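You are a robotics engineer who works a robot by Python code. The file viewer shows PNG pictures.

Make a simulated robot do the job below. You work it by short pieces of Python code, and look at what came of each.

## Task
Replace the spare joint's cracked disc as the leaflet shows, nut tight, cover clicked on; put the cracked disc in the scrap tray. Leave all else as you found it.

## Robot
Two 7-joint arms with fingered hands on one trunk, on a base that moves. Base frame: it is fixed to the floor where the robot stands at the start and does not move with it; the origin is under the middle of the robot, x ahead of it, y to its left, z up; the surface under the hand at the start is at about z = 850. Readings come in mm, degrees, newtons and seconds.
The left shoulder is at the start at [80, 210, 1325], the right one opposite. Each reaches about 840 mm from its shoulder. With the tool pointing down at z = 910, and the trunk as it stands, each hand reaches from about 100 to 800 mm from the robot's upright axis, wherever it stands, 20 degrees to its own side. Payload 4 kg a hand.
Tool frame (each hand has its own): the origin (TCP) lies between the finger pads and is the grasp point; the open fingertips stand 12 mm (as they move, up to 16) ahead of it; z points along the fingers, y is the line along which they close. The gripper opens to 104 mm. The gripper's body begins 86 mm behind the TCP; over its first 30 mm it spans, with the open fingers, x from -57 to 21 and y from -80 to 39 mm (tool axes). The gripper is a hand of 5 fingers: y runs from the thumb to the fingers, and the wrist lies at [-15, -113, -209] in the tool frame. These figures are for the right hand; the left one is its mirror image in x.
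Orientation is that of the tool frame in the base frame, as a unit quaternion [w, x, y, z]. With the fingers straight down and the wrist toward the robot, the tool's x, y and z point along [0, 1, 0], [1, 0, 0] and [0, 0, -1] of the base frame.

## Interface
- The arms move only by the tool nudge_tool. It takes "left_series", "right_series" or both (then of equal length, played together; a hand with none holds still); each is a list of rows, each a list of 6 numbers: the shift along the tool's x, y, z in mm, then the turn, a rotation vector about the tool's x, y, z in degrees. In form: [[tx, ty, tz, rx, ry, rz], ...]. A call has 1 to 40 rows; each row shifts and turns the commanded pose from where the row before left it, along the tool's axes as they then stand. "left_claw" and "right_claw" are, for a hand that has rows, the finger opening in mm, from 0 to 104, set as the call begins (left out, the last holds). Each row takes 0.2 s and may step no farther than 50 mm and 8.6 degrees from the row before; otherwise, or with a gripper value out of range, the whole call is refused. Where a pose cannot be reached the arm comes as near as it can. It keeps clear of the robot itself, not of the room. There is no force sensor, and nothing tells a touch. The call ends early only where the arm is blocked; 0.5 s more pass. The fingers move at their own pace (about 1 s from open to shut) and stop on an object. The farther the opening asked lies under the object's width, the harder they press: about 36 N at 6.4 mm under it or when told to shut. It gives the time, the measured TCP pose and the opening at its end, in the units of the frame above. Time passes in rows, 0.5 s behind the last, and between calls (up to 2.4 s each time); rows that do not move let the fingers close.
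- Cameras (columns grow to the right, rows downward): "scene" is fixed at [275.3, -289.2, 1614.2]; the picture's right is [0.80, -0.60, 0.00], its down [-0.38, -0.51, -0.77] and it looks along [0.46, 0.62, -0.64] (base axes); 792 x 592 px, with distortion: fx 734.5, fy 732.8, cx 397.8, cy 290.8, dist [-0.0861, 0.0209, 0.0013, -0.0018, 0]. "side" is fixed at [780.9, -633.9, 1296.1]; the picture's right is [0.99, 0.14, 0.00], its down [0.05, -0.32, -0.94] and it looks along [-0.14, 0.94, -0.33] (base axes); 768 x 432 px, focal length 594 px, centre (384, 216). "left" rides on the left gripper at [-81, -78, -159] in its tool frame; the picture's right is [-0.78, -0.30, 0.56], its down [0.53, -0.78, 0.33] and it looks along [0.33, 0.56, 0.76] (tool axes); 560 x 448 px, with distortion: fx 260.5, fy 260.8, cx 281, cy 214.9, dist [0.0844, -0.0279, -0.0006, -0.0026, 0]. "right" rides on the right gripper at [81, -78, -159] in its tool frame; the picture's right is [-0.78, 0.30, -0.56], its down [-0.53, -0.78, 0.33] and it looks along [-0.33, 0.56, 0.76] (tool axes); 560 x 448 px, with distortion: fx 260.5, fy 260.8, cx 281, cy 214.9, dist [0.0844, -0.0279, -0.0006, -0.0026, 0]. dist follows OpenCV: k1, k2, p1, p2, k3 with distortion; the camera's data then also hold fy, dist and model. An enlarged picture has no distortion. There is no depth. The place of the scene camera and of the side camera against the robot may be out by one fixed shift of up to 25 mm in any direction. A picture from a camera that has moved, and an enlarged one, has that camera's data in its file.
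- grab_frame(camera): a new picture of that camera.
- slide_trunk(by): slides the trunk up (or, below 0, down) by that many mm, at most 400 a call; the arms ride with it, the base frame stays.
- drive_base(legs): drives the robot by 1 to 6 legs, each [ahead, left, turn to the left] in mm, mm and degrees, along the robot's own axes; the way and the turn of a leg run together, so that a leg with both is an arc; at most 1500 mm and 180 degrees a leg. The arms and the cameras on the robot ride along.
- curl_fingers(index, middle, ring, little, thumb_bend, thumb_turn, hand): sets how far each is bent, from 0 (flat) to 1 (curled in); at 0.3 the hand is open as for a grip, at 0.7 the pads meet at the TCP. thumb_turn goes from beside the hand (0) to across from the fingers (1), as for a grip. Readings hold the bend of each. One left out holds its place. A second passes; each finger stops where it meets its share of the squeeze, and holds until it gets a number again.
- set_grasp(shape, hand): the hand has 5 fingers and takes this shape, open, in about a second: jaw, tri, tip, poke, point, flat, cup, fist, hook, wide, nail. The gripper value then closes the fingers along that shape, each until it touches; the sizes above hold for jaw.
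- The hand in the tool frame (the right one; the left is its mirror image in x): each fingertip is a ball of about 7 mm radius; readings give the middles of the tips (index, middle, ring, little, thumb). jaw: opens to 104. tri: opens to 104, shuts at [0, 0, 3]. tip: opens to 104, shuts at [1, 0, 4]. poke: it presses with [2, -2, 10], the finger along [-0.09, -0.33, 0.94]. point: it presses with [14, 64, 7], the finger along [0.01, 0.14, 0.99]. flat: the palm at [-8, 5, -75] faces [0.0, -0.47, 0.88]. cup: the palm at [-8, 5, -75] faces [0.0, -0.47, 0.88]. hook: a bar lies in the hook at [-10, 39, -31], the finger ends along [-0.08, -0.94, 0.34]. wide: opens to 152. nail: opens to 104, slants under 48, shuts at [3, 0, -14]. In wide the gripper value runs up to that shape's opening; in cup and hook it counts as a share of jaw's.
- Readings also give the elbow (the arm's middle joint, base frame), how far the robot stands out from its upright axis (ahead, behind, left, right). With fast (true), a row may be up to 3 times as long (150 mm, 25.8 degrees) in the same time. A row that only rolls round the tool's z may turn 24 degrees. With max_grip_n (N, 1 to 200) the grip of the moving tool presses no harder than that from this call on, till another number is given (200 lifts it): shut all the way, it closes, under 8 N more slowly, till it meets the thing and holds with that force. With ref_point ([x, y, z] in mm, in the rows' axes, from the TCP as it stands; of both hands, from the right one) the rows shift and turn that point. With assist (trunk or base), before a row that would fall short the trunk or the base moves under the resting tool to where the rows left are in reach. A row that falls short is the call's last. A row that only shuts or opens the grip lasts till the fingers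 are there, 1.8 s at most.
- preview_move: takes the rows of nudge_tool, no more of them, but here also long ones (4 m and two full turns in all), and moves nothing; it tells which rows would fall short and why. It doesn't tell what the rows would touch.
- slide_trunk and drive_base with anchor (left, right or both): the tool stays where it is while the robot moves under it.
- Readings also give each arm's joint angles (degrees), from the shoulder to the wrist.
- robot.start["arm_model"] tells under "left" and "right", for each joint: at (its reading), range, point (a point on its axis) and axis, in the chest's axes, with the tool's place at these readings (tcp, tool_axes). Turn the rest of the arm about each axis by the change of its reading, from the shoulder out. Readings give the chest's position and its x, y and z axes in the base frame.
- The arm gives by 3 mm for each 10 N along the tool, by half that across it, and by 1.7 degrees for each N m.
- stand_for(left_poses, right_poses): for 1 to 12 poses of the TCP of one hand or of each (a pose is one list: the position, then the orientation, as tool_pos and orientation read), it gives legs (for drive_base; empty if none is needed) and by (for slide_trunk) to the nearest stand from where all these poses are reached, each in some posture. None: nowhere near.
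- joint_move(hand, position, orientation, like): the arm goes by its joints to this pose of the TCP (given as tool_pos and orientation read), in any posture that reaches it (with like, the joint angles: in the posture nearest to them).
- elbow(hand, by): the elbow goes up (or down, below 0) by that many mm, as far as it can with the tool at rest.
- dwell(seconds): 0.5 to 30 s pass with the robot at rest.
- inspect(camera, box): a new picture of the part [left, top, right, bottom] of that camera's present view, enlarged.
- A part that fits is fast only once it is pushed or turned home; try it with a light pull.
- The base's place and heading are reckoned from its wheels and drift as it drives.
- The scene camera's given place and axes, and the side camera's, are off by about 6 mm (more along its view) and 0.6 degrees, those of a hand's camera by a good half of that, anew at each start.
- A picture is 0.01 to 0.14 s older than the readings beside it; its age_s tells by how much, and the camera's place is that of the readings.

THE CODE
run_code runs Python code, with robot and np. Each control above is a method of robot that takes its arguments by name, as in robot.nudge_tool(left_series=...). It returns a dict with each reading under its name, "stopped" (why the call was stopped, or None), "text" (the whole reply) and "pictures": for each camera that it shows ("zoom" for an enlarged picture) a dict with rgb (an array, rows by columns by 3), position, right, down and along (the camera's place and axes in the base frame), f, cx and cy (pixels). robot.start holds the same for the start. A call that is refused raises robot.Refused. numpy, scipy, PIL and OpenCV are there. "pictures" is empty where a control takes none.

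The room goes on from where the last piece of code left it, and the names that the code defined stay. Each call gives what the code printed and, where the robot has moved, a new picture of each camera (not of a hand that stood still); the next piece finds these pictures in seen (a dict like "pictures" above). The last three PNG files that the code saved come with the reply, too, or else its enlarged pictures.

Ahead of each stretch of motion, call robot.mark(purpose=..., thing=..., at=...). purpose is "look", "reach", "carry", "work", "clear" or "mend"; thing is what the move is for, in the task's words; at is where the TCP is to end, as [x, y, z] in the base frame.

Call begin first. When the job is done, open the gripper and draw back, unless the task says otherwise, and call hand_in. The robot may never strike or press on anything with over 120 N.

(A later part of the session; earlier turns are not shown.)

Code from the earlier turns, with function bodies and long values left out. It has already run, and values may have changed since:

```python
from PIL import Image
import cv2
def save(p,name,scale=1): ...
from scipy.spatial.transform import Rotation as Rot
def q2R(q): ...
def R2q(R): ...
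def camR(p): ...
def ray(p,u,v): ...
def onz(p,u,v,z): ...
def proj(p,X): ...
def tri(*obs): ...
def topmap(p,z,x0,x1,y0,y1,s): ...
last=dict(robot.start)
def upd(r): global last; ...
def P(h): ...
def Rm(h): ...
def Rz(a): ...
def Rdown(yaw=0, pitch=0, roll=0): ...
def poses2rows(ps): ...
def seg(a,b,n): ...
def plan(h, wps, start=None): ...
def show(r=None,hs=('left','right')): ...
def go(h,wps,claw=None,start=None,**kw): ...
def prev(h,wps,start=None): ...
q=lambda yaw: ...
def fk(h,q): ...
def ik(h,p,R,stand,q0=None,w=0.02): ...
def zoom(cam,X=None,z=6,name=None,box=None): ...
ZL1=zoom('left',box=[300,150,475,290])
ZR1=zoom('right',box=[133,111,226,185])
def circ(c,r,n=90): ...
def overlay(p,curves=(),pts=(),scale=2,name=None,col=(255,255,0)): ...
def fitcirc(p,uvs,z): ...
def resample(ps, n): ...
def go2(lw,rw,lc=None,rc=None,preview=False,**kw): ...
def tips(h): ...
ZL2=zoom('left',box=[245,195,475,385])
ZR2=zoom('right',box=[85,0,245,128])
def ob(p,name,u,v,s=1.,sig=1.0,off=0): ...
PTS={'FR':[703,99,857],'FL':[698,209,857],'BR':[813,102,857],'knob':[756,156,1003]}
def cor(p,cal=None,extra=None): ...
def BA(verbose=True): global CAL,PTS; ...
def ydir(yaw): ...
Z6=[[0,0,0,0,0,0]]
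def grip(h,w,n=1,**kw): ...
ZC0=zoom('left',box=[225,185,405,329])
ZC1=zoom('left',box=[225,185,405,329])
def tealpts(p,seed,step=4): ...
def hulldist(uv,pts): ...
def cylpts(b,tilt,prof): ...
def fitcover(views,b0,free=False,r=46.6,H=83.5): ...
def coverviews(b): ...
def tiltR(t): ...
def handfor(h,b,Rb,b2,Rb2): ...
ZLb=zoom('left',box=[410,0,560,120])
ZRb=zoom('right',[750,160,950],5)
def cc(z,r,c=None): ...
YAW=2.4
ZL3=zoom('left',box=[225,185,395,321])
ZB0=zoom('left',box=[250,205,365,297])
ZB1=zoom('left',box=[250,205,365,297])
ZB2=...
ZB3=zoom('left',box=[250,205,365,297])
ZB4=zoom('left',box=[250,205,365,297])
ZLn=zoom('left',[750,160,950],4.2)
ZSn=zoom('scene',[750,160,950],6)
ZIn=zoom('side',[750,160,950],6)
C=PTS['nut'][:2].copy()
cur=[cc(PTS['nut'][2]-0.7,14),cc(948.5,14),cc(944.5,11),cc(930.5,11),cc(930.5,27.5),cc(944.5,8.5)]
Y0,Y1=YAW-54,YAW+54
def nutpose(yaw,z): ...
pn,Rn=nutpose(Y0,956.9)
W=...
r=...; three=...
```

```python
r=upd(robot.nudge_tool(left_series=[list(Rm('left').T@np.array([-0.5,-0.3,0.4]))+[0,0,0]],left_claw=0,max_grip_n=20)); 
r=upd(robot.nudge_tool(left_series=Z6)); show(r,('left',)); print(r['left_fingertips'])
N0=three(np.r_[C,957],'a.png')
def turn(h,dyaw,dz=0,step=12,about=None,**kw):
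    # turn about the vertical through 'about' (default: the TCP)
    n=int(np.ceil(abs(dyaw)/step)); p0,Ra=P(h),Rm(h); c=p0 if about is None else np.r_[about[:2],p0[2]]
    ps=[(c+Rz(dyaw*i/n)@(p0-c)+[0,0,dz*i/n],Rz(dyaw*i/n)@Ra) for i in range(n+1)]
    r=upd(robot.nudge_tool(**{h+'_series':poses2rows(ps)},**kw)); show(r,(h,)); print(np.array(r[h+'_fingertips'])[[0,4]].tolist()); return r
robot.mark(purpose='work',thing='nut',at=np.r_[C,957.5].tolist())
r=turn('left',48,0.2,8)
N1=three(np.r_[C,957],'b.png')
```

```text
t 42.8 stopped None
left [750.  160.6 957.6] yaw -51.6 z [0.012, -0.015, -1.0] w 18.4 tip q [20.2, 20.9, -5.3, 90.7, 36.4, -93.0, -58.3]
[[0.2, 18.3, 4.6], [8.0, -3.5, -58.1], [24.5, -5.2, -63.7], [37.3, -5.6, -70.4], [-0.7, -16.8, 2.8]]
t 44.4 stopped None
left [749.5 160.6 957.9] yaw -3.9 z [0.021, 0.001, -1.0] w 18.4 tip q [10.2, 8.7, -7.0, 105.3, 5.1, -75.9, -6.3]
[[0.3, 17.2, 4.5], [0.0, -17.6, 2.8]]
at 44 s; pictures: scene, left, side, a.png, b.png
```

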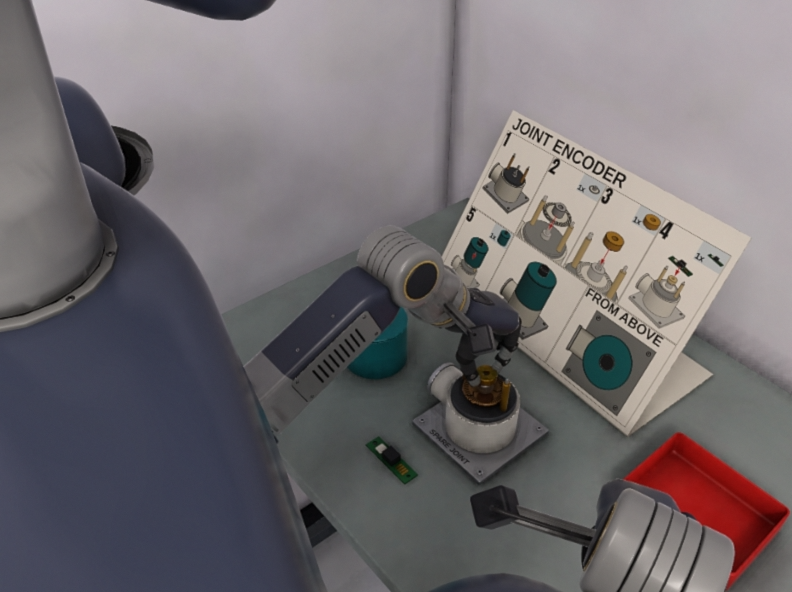

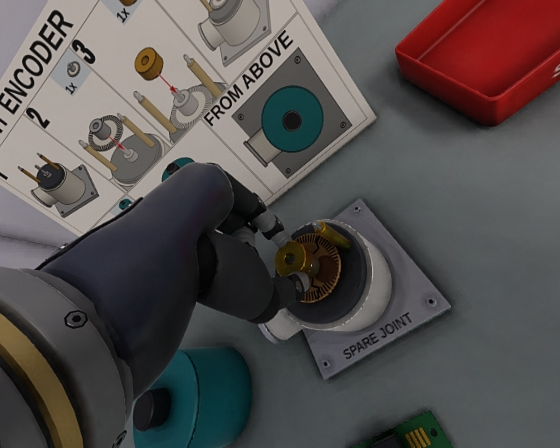

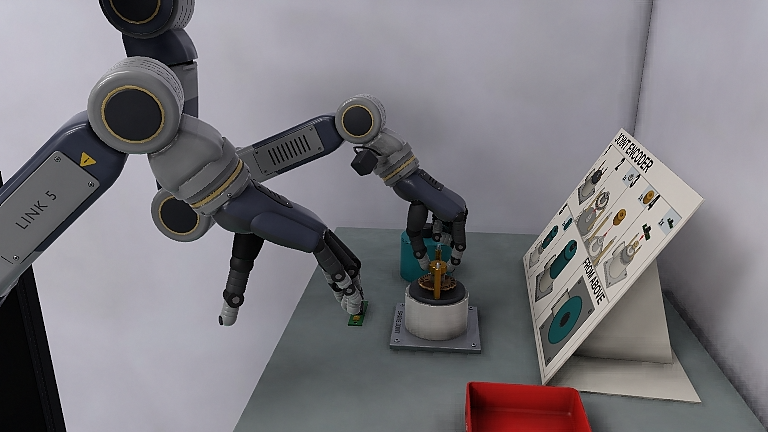

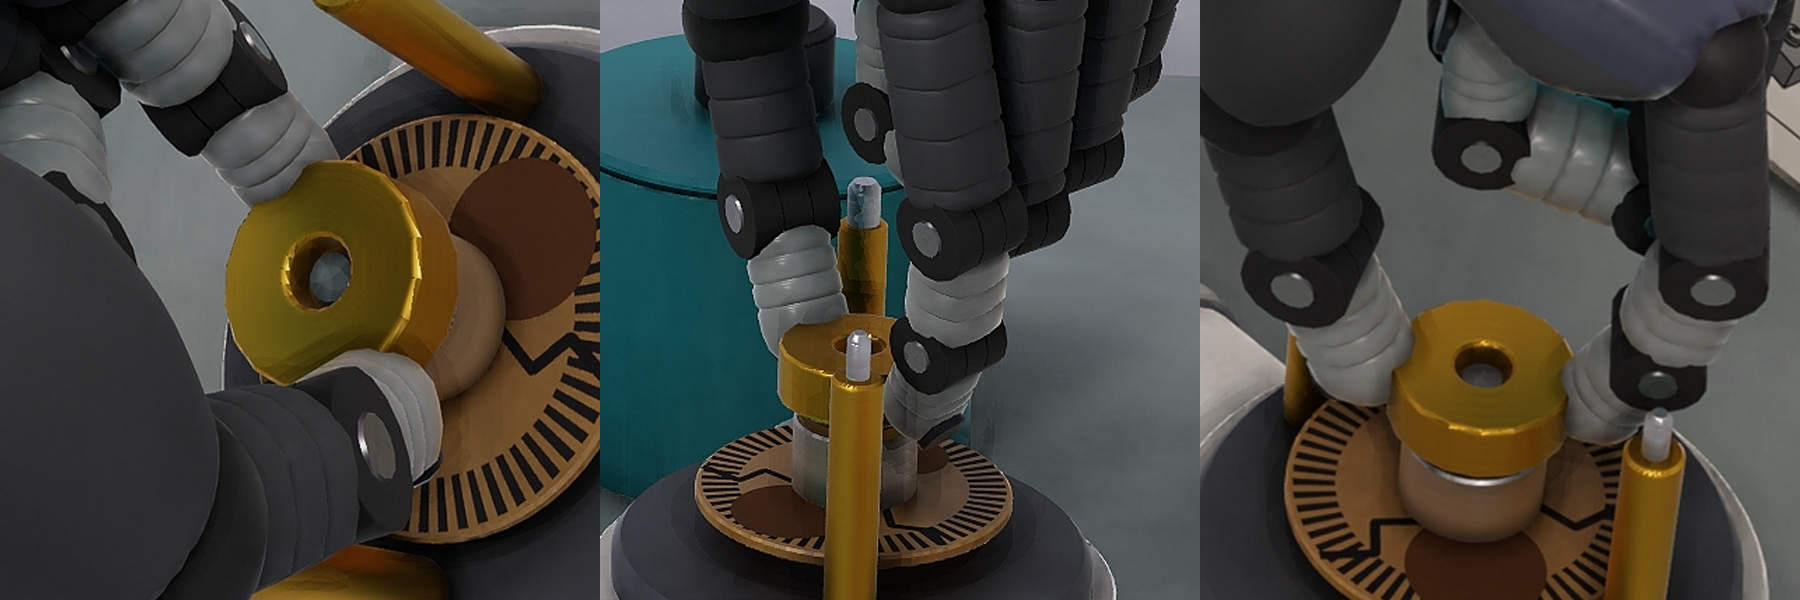

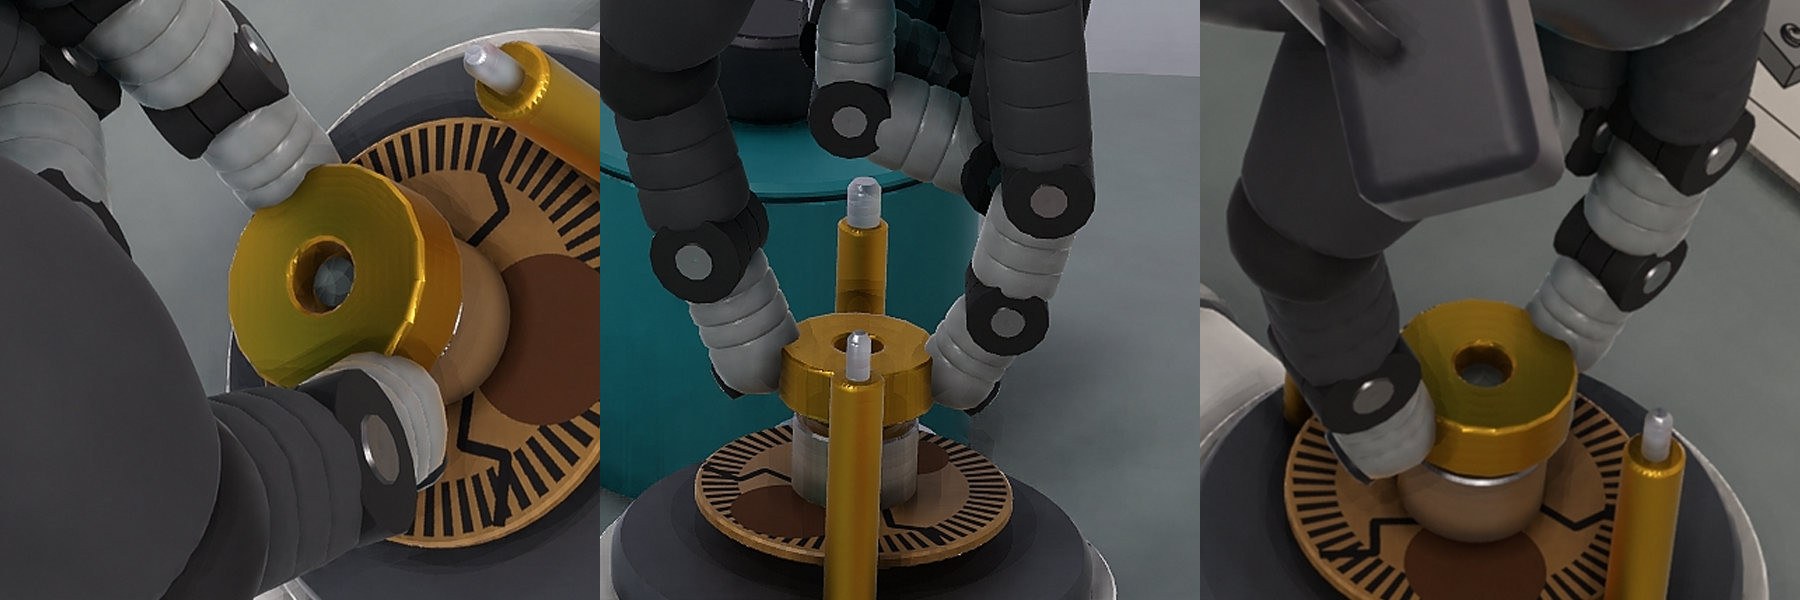

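```python
r=turn('left',57,0.4,10)
N2=three(np.r_[C,957],'a.png')
def crop(p,X,w,h,s):
    u,v=proj(cor(p),X); M=np.array([[s,0,w/2-s*u],[0,s,h/2-s*v]]); return cv2.warpAffine(np.asarray(p['rgb']).astype(np.uint8),M,(w,h),flags=cv2.INTER_CUBIC)
Image.fromarray(np.vstack([np.hstack([crop(n[0],np.r_[C,955],520,480,2.4) for n in (N0,N1,N2)]),np.hstack([crop(n[1],np.r_[C,952],520,400,4) for n in (N0,N1,N2)])])).save('b.png')
```

```text
t 45.9 stopped None
left [749.6 159.6 958.5] yaw 53.2 z [0.011, 0.02, -1.0] w 18.3 tip q [-5.7, 17.1, -11.7, 95.8, -32.8, -97.0, 62.0]
[[0.3, 17.2, 4.5], [0.0, -17.6, 2.8]]
at 46 s; pictures: scene, left, side, a.png, b.png
```

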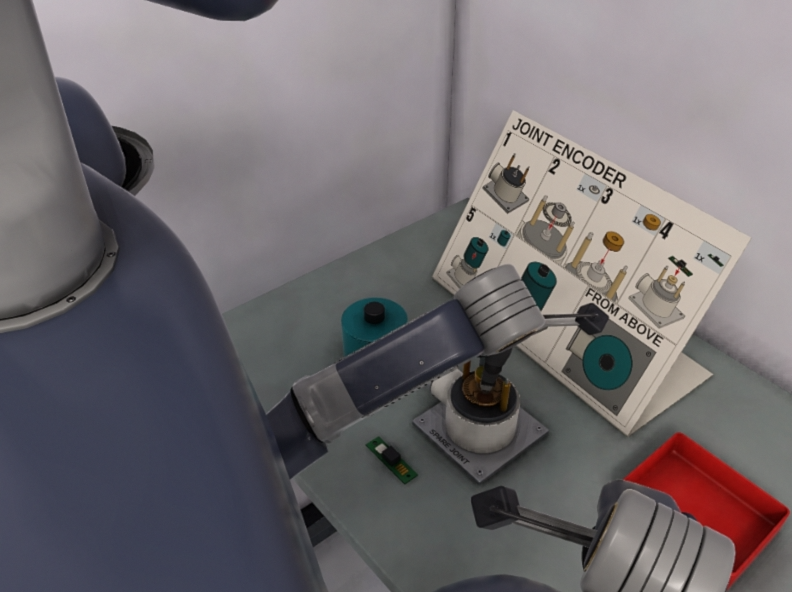

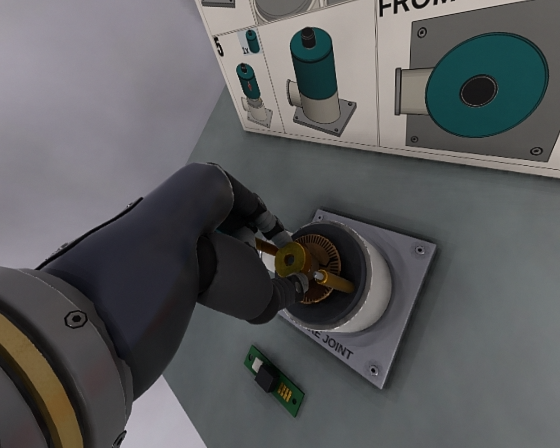

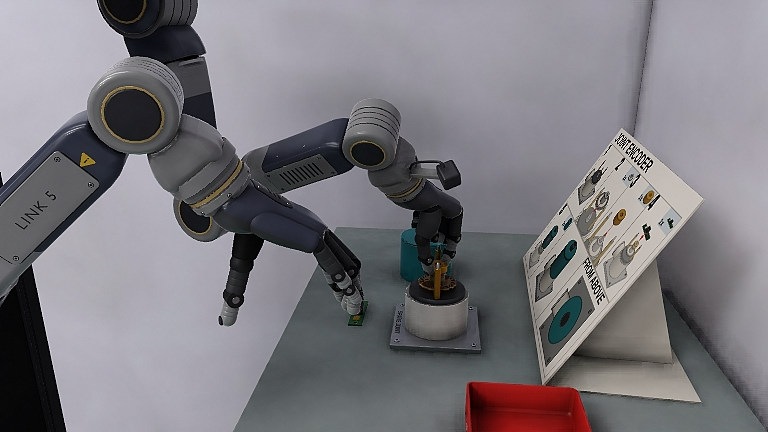

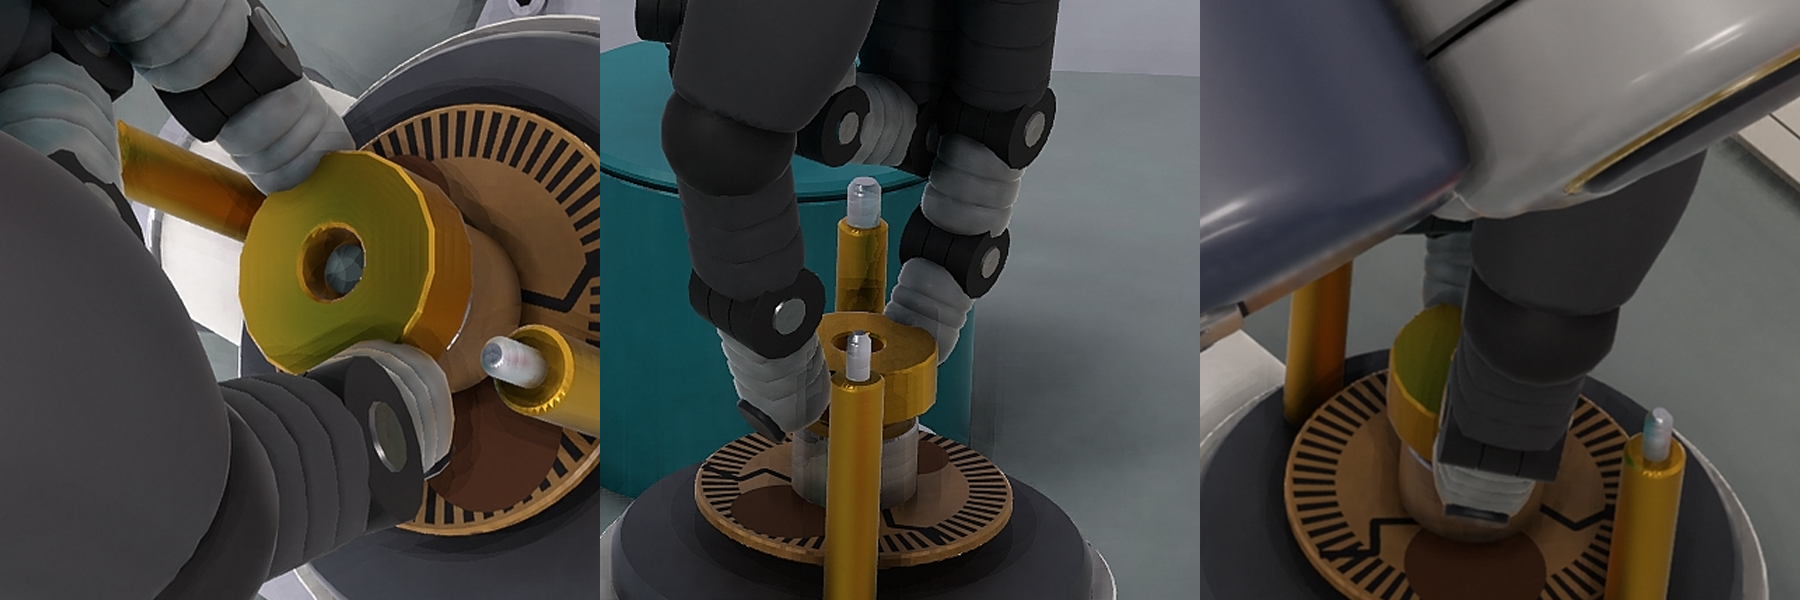

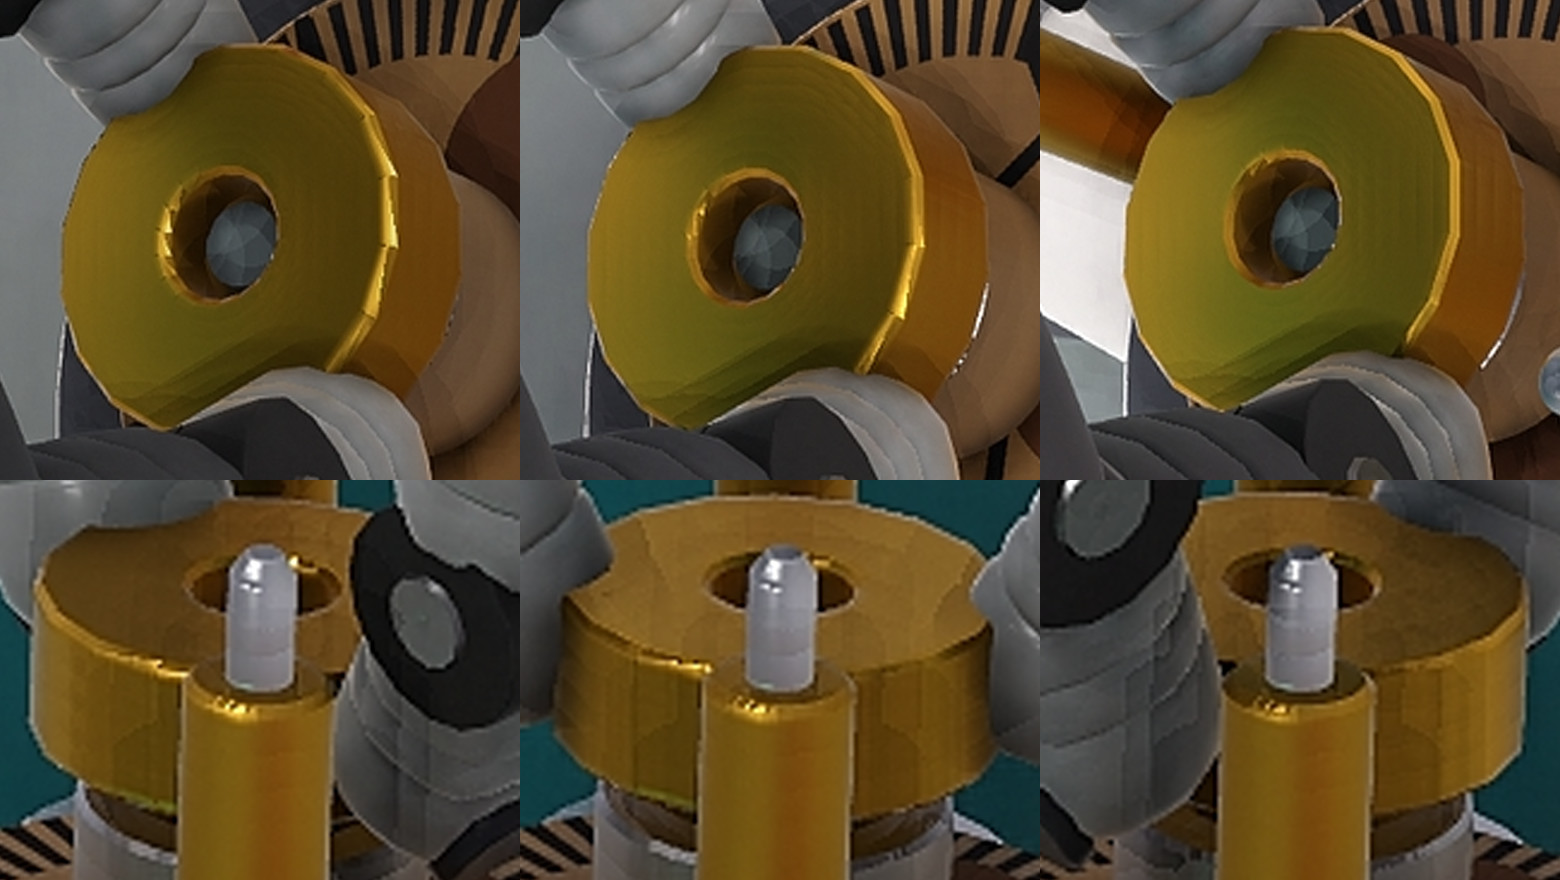

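```python
def yawof(h): R=Rm(h); return np.degrees(np.arctan2(R[1,1],R[0,1]))
def arc(h,y1,z1,step,first=0,claw=None,cxy=None,**kw):
    # from the present pose to nutpose(y1,z1), turning about the vertical; small errors are blended out
    y0=yawof(h); n=int(np.ceil(abs(y1-y0)/step)); p0,Ra=P(h),Rm(h)
    pe,Re=nutpose(y1,z1)
    if cxy is not None: pe=pe+np.r_[cxy,0]
    dR=Rot.from_matrix((Rz(y1-y0)@Ra).T@Re).as_rotvec()
    ps=[(p0+(pe-p0)*i/n,Rz((y1-y0)*i/n)@Ra@Rot.from_rotvec(dR*i/n).as_matrix()) for i in range(n+1)]
    a={h+'_series':Z6*first+poses2rows(ps)}
    if claw is not None:a[h+'_claw']=claw
    r=upd(robot.nudge_tool(**a,**kw)); show(r,(h,)); print('   tips',np.array(r[h+'_fingertips'])[[0,4]].tolist()); return r
robot.mark(purpose='work',thing='nut',at=np.r_[C,959].tolist())
r=arc('left',Y0,957.3,16,first=1,claw=37)
M0=three(np.r_[C,957],'a.png')
```

```text
t 48.9 stopped None
left [751.9 162.6 957.1] yaw -51.7 z [0.012, -0.015, -1.0] w 36.2 tip q [21.5, 21.1, -6.8, 90.4, 36.9, -92.6, -58.3]
   tips [[0.1, 25.8, 3.6], [0.0, -27.1, 3.2]]
at 49 s; pictures: scene, left, side, a.png
```

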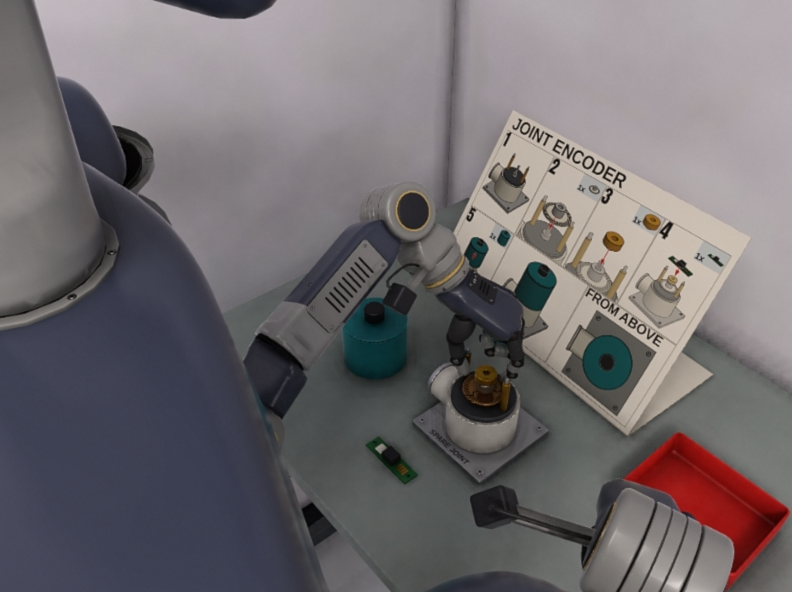

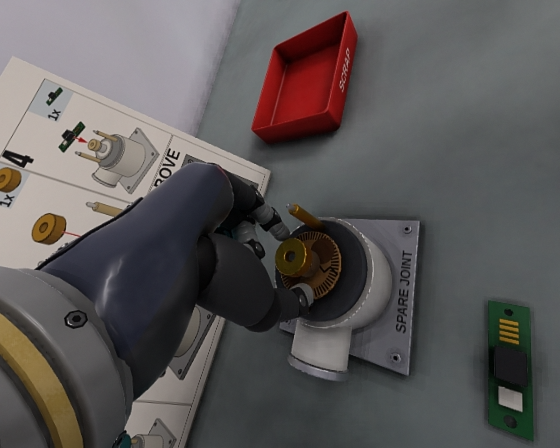

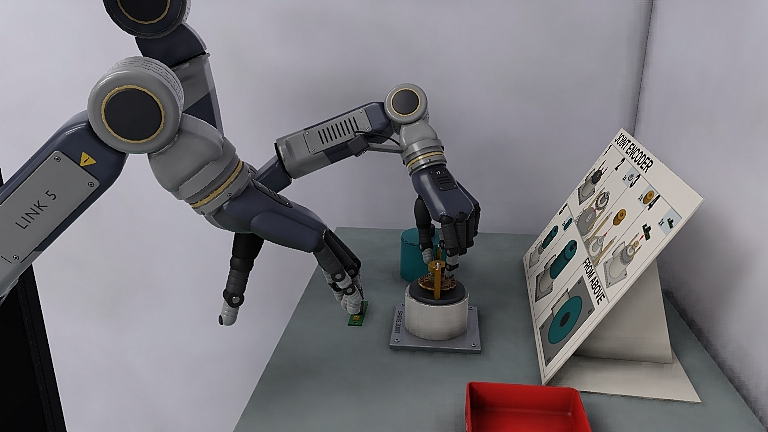

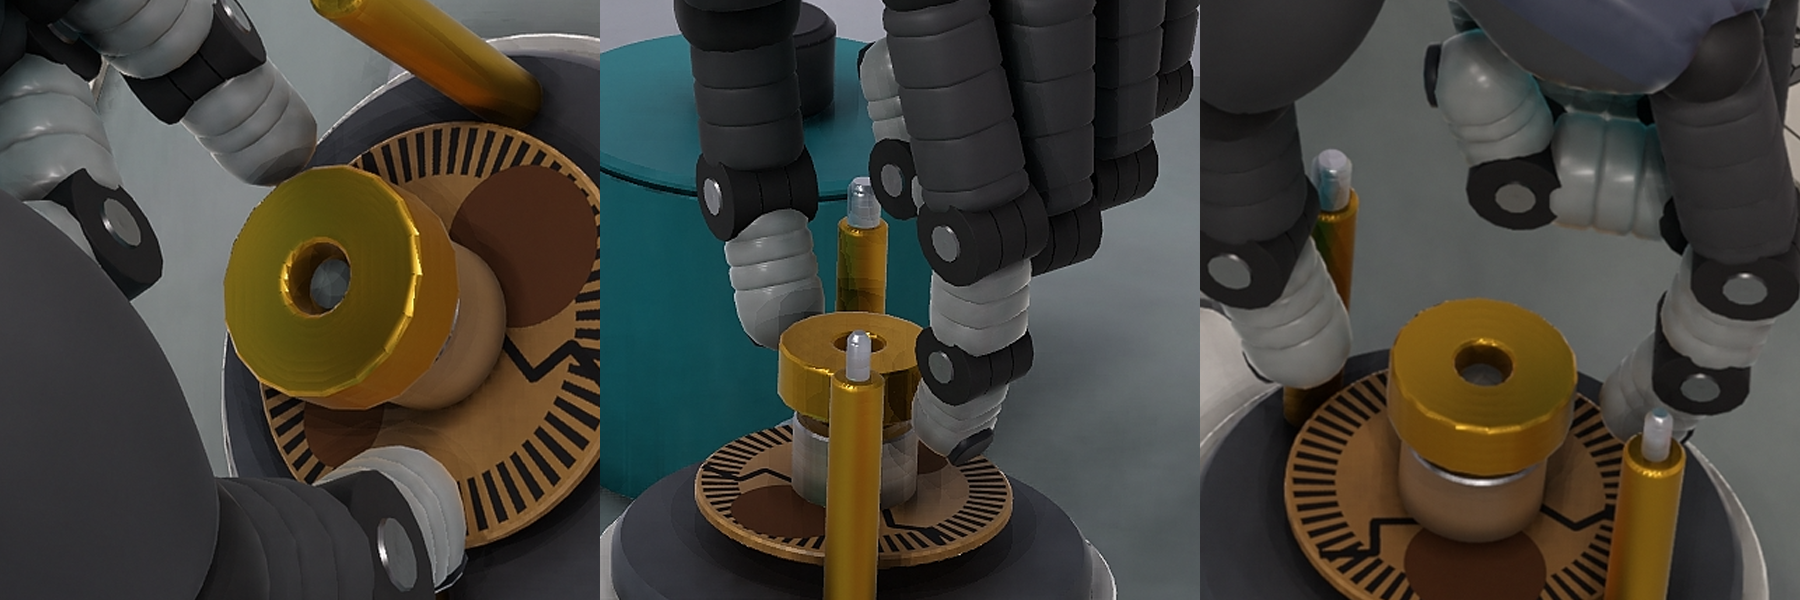

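```python
for p in [ZL1,ZL2,ZL3,N0[0],N1[0],N2[0],M0[0]]:
    print(np.round(p['tR'].T@(np.array(p['position'])-p['tp']),2).tolist(),np.round(p['tR'].T@p['along'],4).tolist(),np.round(p['tR'].T@p['right'],4).tolist())
for p in [ZR1,ZR2,ZRb]:
    print(np.round(p['tR'].T@(np.array(p['position'])-p['tp']),2).tolist(),np.round(p['tR'].T@p['along'],4).tolist(),np.round(p['tR'].T@p['right'],4).tolist())
```

```text
[-81.55, -77.8, -159.47] [0.3352, 0.5559, 0.7606] [-0.7753, -0.2959, 0.558]
[-82.61, -77.69, -159.83] [0.3328, 0.5579, 0.7602] [-0.7762, -0.2957, 0.5568]
[-81.04, -76.44, -159.65] [0.3316, 0.5555, 0.7625] [-0.7789, -0.2949, 0.5535]
[-79.64, -77.51, -158.88] [0.3335, 0.5557, 0.7615] [-0.7762, -0.2966, 0.5564]
[-81.24, -77.59, -160.05] [0.3353, 0.5554, 0.761] [-0.7755, -0.2958, 0.5577]
[-83.39, -76.48, -158.9] [0.3364, 0.5562, 0.7599] [-0.7753, -0.2944, 0.5588]
[-81.53, -78.39, -158.9] [0.3366, 0.5557, 0.7603] [-0.7763, -0.2933, 0.558]
[83.62, -77.76, -160.1] [-0.3356, 0.5575, 0.7594] [-0.7761, 0.2934, -0.5582]
[81.1, -78.77, -160.12] [-0.3335, 0.5569, 0.7606] [-0.7759, 0.2962, -0.557]
[80.59, -76.78, -158.83] [-0.3328, 0.5581, 0.7602] [-0.7759, 0.296, -0.5571]
at 49 s; pictures: none, as the robot has not moved
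```

```python
def ortho(M): u,s,vt=np.linalg.svd(M); return u@vt
MOUNT={}
acc=[p['tR'].T@camR(p).T for p in [ZL1,ZL2,ZL3,N0[0],N1[0],N2[0],M0[0],ZLb,ZLn,ZB0,ZB1,ZB2,ZC0,ZC1]]
pos=np.mean([p['tR'].T@(np.array(p['position'])-p['tp']) for p in [ZL1,ZL2,ZL3,N0[0],N1[0],N2[0],M0[0],ZLb,ZLn,ZB0,ZB1,ZB2,ZC0,ZC1]],0)
CL=ortho(np.mean(acc,0)); print(pos,np.round(CL.T,4).tolist())
posL=np.array([-81.2,-77.7,-159.3])
MOUNT['left']=(posL,CL)
Mx=np.diag([-1,1,1.]); MOUNT['right']=(Mx@posL,Mx@CL@Mx)
print(np.round(MOUNT['right'][1].T,4).tolist())
EST={h:dict(p=np.array(last[h+'_tool_pos'],float),R=q2R(last[h+'_orientation']),v=0.45,vr=0.015,seen=set()) for h in('left','right')}
def fuse(h,p,R):
    e=EST[h]; key=tuple(np.round(p,0))
    if any(np.linalg.norm(np.array(k)-p)<0.25 for k in e['seen']): return
    e['seen'].add(tuple(p))
    d=p-e['p']
    if np.linalg.norm(d)>3.5*np.sqrt(e['v']+0.45): e['v']+=4
    w=Rot.from_matrix(e['R'].T@R).as_rotvec()
    if np.degrees(np.linalg.norm(w))>0.7: e['vr']+=0.3
    k=e['v']/(e['v']+0.45); e['p']=e['p']+k*d; e['v']*=1-k
    k=e['vr']/(e['vr']+0.015); e['R']=e['R']@Rot.from_rotvec(k*w).as_matrix(); e['vr']*=1-k
def P(h): return EST[h]['p'].copy()
def Rm(h): return EST[h]['R'].copy()
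_nudge=robot.nudge_tool
def nudge(**a):
    r=upd(_nudge(**a))
    for h in('left','right'):
        rows=a.get(h+'_series')
        if rows is None: continue
        e=EST[h]; dist=ang=0
        for w in rows:
            e['p']=e['p']+e['R']@np.array(w[:3],float); e['R']=e['R']@Rot.from_rotvec(np.radians(w[3:])).as_matrix()
            dist+=np.linalg.norm(w[:3]); ang+=np.linalg.norm(w[3:])
        e['v']+=min(0.03+0.012*dist+0.003*ang,1.0); e['vr']+=min(0.002+0.0003*dist+0.0003*ang,0.05)
        if r['stopped']: e['v']+=100; e['vr']+=10
        e['seen']=set(); fuse(h,np.array(r[h+'_tool_pos'],float),q2R(r[h+'_orientation']))
    return r
def reset_est(hs=('left','right')):
    for h in hs: EST[h].update(p=np.array(last[h+'_tool_pos'],float),R=q2R(last[h+'_orientation']),v=0.45,vr=0.015,seen={tuple(last[h+'_tool_pos'])})
def show(r=None,hs=('left','right')):
    r=r or last
    print('t',r['time_s'],'stopped',r.get('stopped'))
    for h in hs: print(' ',h,np.array(r[h+'_tool_pos']),'est',P(h),'yaw %.1f'%yawof(h),'z',np.round(Rm(h)[:,2],3).tolist(),'w',r[h+'_width'],'q',r[h+'_joint angles'],'tips',np.array(r[h+'_fingertips'])[[0,4]].tolist())
def go(h,wps,claw=None,first=0,**kw):
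    a={h+'_series':Z6*first+poses2rows(plan(h,wps))}
    if claw is not None: a[h+'_claw']=claw
    r=nudge(**a,**kw); show(r,(h,)); return r
def grip(h,w,n=1,**kw):
    r=nudge(**{h+'_series':Z6*n,h+'_claw':w},**kw); show(r,(h,)); return r
def go2(lw,rw,lc=None,rc=None,preview=False,**kw):
    pl,pr=plan('left',lw),plan('right',rw); n=max(len(pl),len(pr))-1
    a=dict(left_series=poses2rows(resample(pl,n)),right_series=poses2rows(resample(pr,n)))
    if preview:
        r=robot.preview_move(**a); print(n,r['text'][:900]); return r
    if lc is not None:a['left_claw']=lc
    if rc is not None:a['right_claw']=rc
    r=nudge(**a,**kw); show(r); return r
def arc(h,y1,z1,step,first=0,claw=None,cxy=None,**kw):
    y0=yawof(h); n=int(np.ceil(abs(y1-y0)/step)); p0,Ra=P(h),Rm(h)
    pe,Re=nutpose(y1,z1)
    if cxy is not None: pe=pe+np.r_[cxy,0]
    dR=Rot.from_matrix((Rz(y1-y0)@Ra).T@Re).as_rotvec()
    ps=[(p0+(pe-p0)*i/n,Rz((y1-y0)*i/n)@Ra@Rot.from_rotvec(dR*i/n).as_matrix()) for i in range(n+1)]
    a={h+'_series':Z6*first+poses2rows(ps)}
    if claw is not None:a[h+'_claw']=claw
    r=nudge(**a,**kw); show(r,(h,)); return r
def zoom(cam,X=None,z=6,name=None,box=None):
    if box is None:
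        p=robot.grab_frame(camera=cam)['pictures'][cam]; p=dict(p); p['cam']=cam; H,W=p['rgb'].shape[:2]
        u,v=proj(cor(p),X); w=W/z;h=H/z
        l=min(max(u-w/2,0),W-w);t=min(max(v-h/2,0),H-h)
        box=[int(round(l)),int(round(t)),int(round(l+w)),int(round(t+h))]
    r=robot.inspect(camera=cam,box=box); p=dict(r['pictures']['zoom']); p['cam']=cam
    if cam in('left','right'):
        mp,mC=MOUNT[cam]; R=ortho(camR(p).T)@mC.T; fuse(cam,np.array(p['position'])-R@mp,R)
        p['tp']=P(cam);p['tR']=Rm(cam); p['position']=p['tp']+p['tR']@mp; p['right'],p['down'],p['along']=(p['tR']@mC).T
    if name: save(p,name)
    return p
def toolcam(p):
    q=dict(p); mp,mC=MOUNT[p['cam']]; q['position']=mp; q['right'],q['down'],q['along']=mC.T; return cor(q)
a=zoom('left',np.r_[C,957],4.5); print(P('left'))
r=arc('left',Y1,959.3,12,first=1,claw=0)
M1=three(np.r_[C,957],'a.png')
Image.fromarray(np.hstack([crop(n[1],np.r_[C,952],520,400,4) for n in (N2,M1)])).save('b.png')
```

```text
[ -81.6  -77.3 -158.9] [[-0.7761, -0.2957, 0.557], [0.5344, -0.7772, 0.3321], [0.3347, 0.5554, 0.7612]]
[[-0.7761, 0.2957, -0.557], [-0.5344, -0.7772, 0.3321], [-0.3347, 0.5554, 0.7612]]
[751.7 162.9 957. ]
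t 52.3 stopped None
  left [748.3 161.2 958.2] est [749.  161.  958.7] yaw 56.7 z [0.012, 0.021, -1.0] w 16.9 q [-5.6, 17.9, -12.7, 94.7, -33.5, -99.1, 65.7] tips [[-3.4, 15.9, 3.5], [1.7, -17.7, 3.1]]
at 52 s; pictures: scene, left, side, a.png, b.png
```

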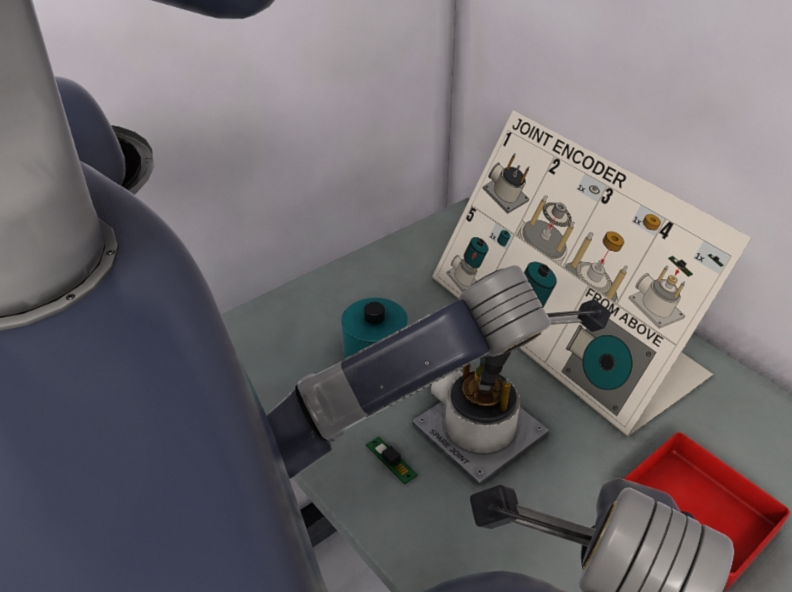

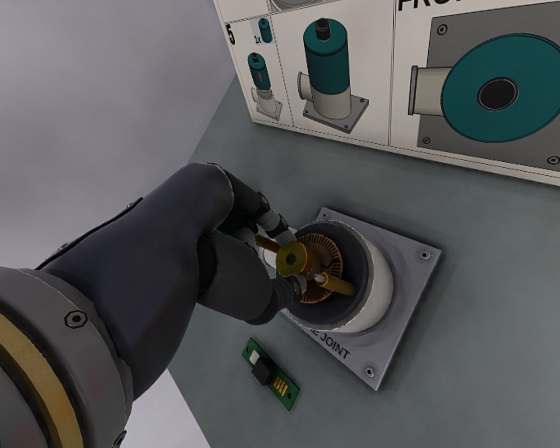

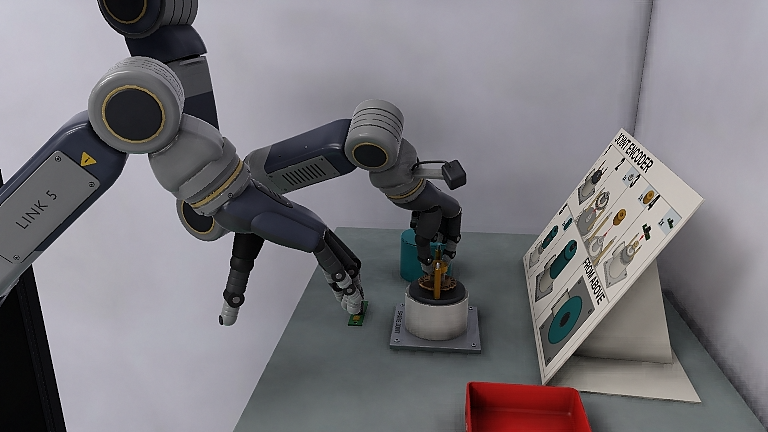

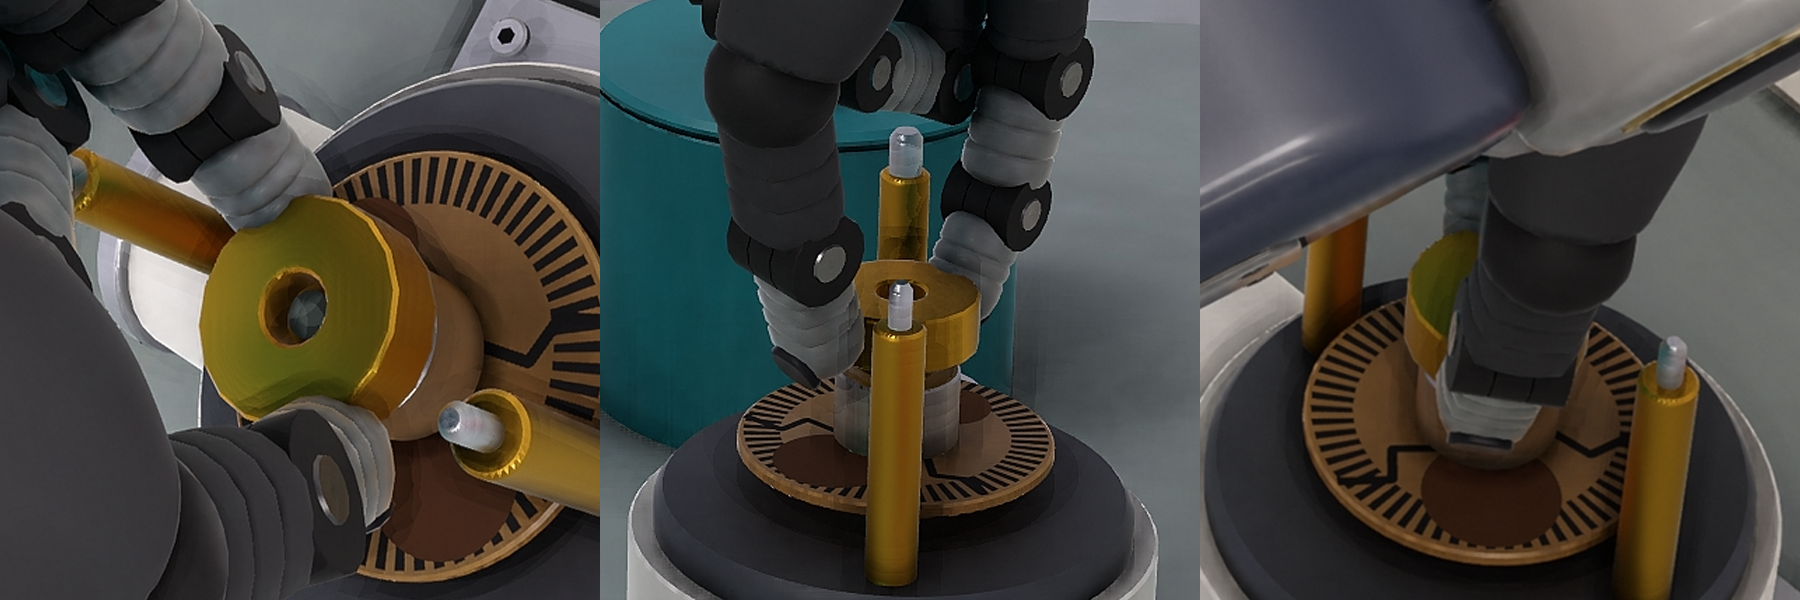

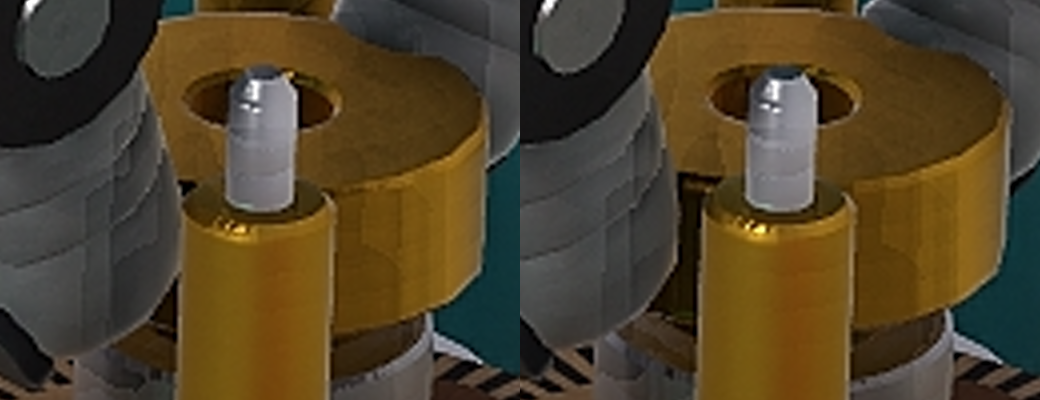

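```python
def nutz(ref,cur):
    a=crop(ref,np.r_[C,952],520,400,4).astype(np.float32); b=crop(cur,np.r_[C,952]+[0,0,0],520,400,4).astype(np.float32)
    T=a[150:335,345:500]; res=cv2.matchTemplate(b[:,330:515],T,cv2.TM_SQDIFF); k=np.unravel_index(res.argmin(),res.shape)
    s=4*np.linalg.norm(proj(cor(ref),np.r_[C,952])-proj(cor(ref),np.r_[C,953])); return (150-k[0])/s,(k[1]-15)/s
print(nutz(N2[1],M1[1]))
r=arc('left',Y0,957.8,16,first=1,claw=37)
a=zoom('left',np.r_[C,957],4.5); print(P('left'))
r=arc('left',Y1,960.0,12,first=1,claw=0)
M2=three(np.r_[C,957],'a.png'); print(nutz(N2[1],M2[1]))
Image.fromarray(np.hstack([crop(n[1],np.r_[C,952],520,400,4) for n in (N2,M1,M2)])).save('b.png')
```

```text
(np.float64(0.26748358383940746), np.float64(0.0))
t 55.2 stopped None
  left [751.3 159.4 958.5] est [751.  159.8 958.2] yaw -52.3 z [0.006, -0.017, -1.0] w 37.1 q [20.1, 21.5, -5.6, 90.2, 36.7, -93.5, -58.3] tips [[0.0, 26.7, 4.6], [0.2, -27.2, 2.5]]
[751.  159.9 958.4]
t 58.7 stopped None
  left [750.9 160.  958.7] est [750.5 160.3 959.3] yaw 57.0 z [0.003, 0.018, -1.0] w 19.6 q [-6.6, 18.7, -11.3, 94.3, -33.5, -99.8, 65.1] tips [[-0.7, 16.0, 3.5], [0.4, -18.4, 2.1]]
(np.float64(0.6687089595985186), np.float64(0.0))
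at 59 s; pictures: scene, side, a.png, b.png
```

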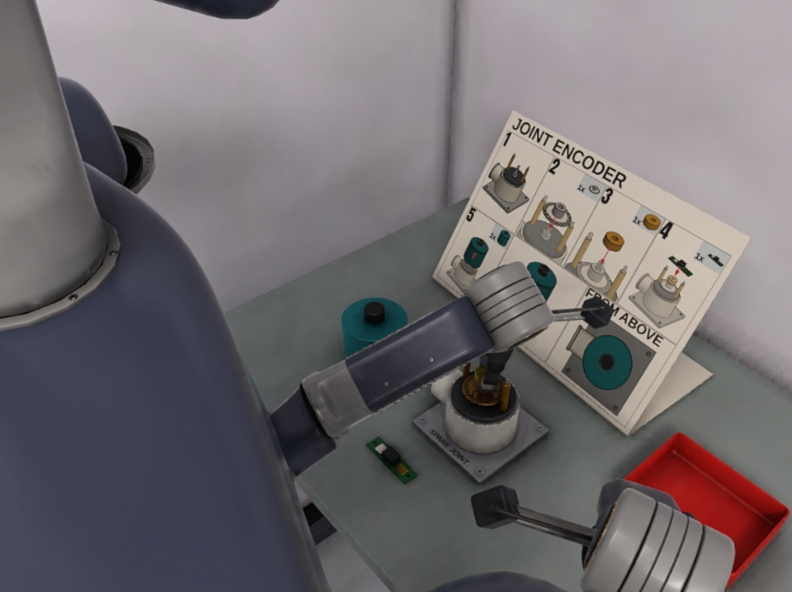

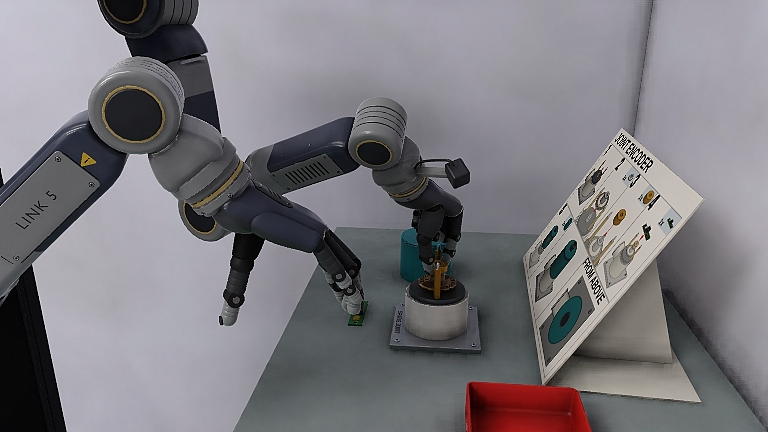

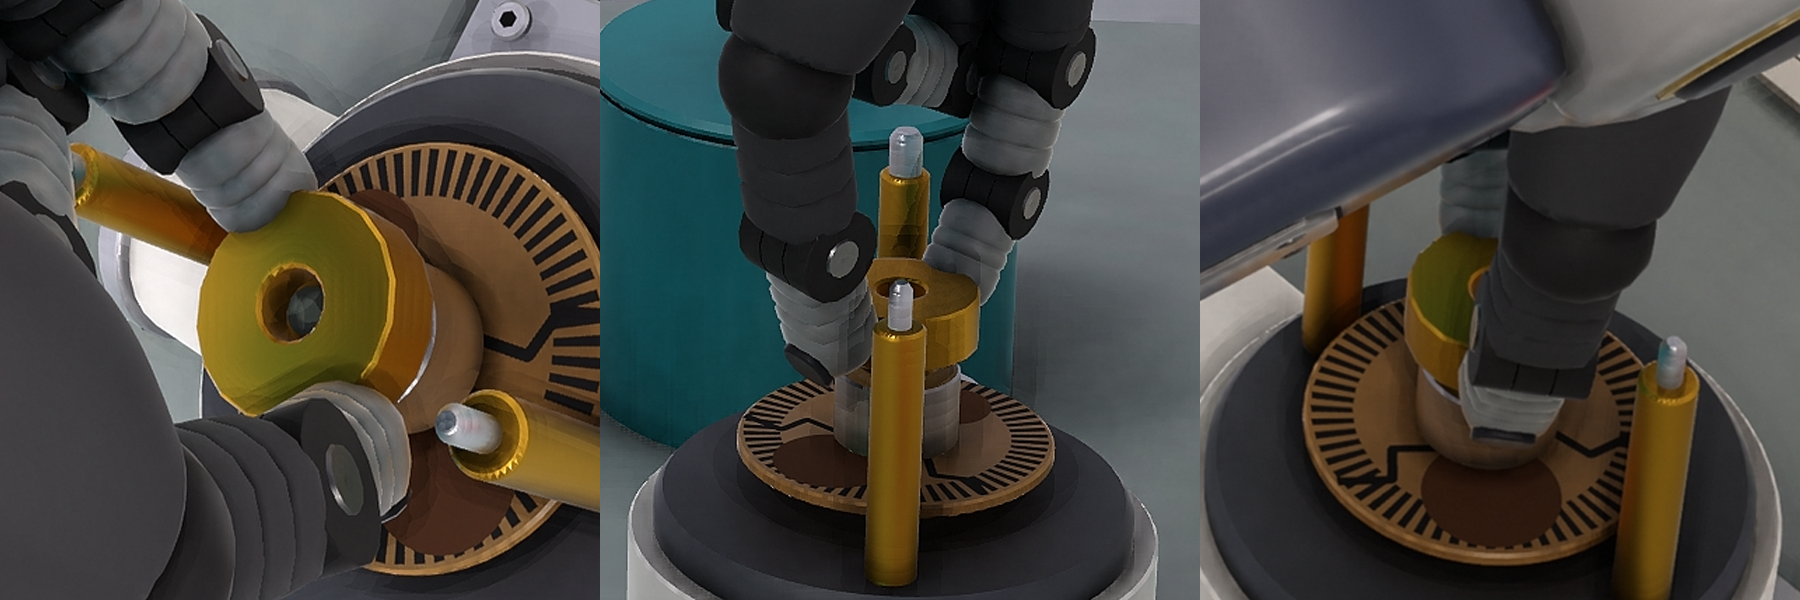

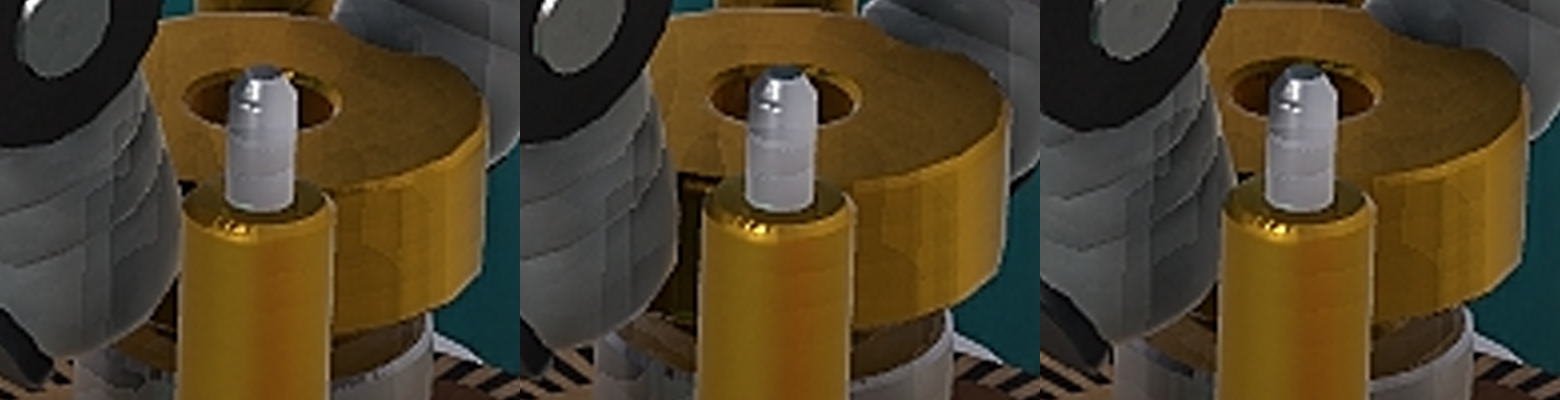

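```python
zn=0.67; strokes=3
for i in range(2):
    r=arc('left',Y0,957.1+zn,16,first=1,claw=37)
    a=zoom('left',np.r_[C,957],4.5); z0=P('left')[2]
    r=arc('left',Y1,z0+2.6,12,first=1,claw=0); strokes+=1
    M3=three(np.r_[C,957],'a.png'); z_=nutz(N2[1],M3[1])[0]; print('stroke',strokes,'nut z',z_)
    d=z_-zn; zn=z_
    if d>0.9: break
Image.fromarray(np.hstack([crop(n[1],np.r_[C,952],520,400,4) for n in (N2,M2,M3)])).save('b.png')
```

```text
t 61.7 stopped None
  left [750.  159.7 959.6] est [750.3 160.  958.8] yaw -51.7 z [0.01, -0.013, -1.0] w 36.9 q [21.5, 21.0, -7.2, 90.8, 36.8, -92.8, -57.7] tips [[-0.2, 24.9, 4.8], [0.6, -27.5, 2.7]]
t 65.1 stopped None
  left [750.6 159.2 959.2] est [750.4 159.8 960.1] yaw 56.5 z [0.006, 0.011, -1.0] w 19.1 q [-5.1, 18.4, -12.8, 94.9, -32.6, -99.6, 64.9] tips [[-0.9, 16.4, 3.6], [-0.6, -19.5, 2.9]]
stroke 4 nut z 1.0699343353576298
t 68.0 stopped None
  left [751.  161.4 961.5] est [751.  161.3 961.2] yaw -51.8 z [0.012, -0.013, -1.0] w 36.3 q [20.5, 21.0, -5.6, 91.1, 36.6, -93.4, -58.2] tips [[0.0, 26.3, 4.0], [-0.5, -26.9, 3.3]]
t 71.4 stopped None
  left [749.1 159.3 963. ] est [749.5 159.9 963.1] yaw 56.5 z [0.009, 0.015, -1.0] w 18.3 q [-6.3, 18.2, -11.6, 95.3, -33.4, -99.6, 64.7] tips [[0.0, 17.1, 3.9], [-0.5, -17.7, 3.0]]
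stroke 5 nut z 1.404288815156889
at 71 s; pictures: scene, side, a.png, b.png
```

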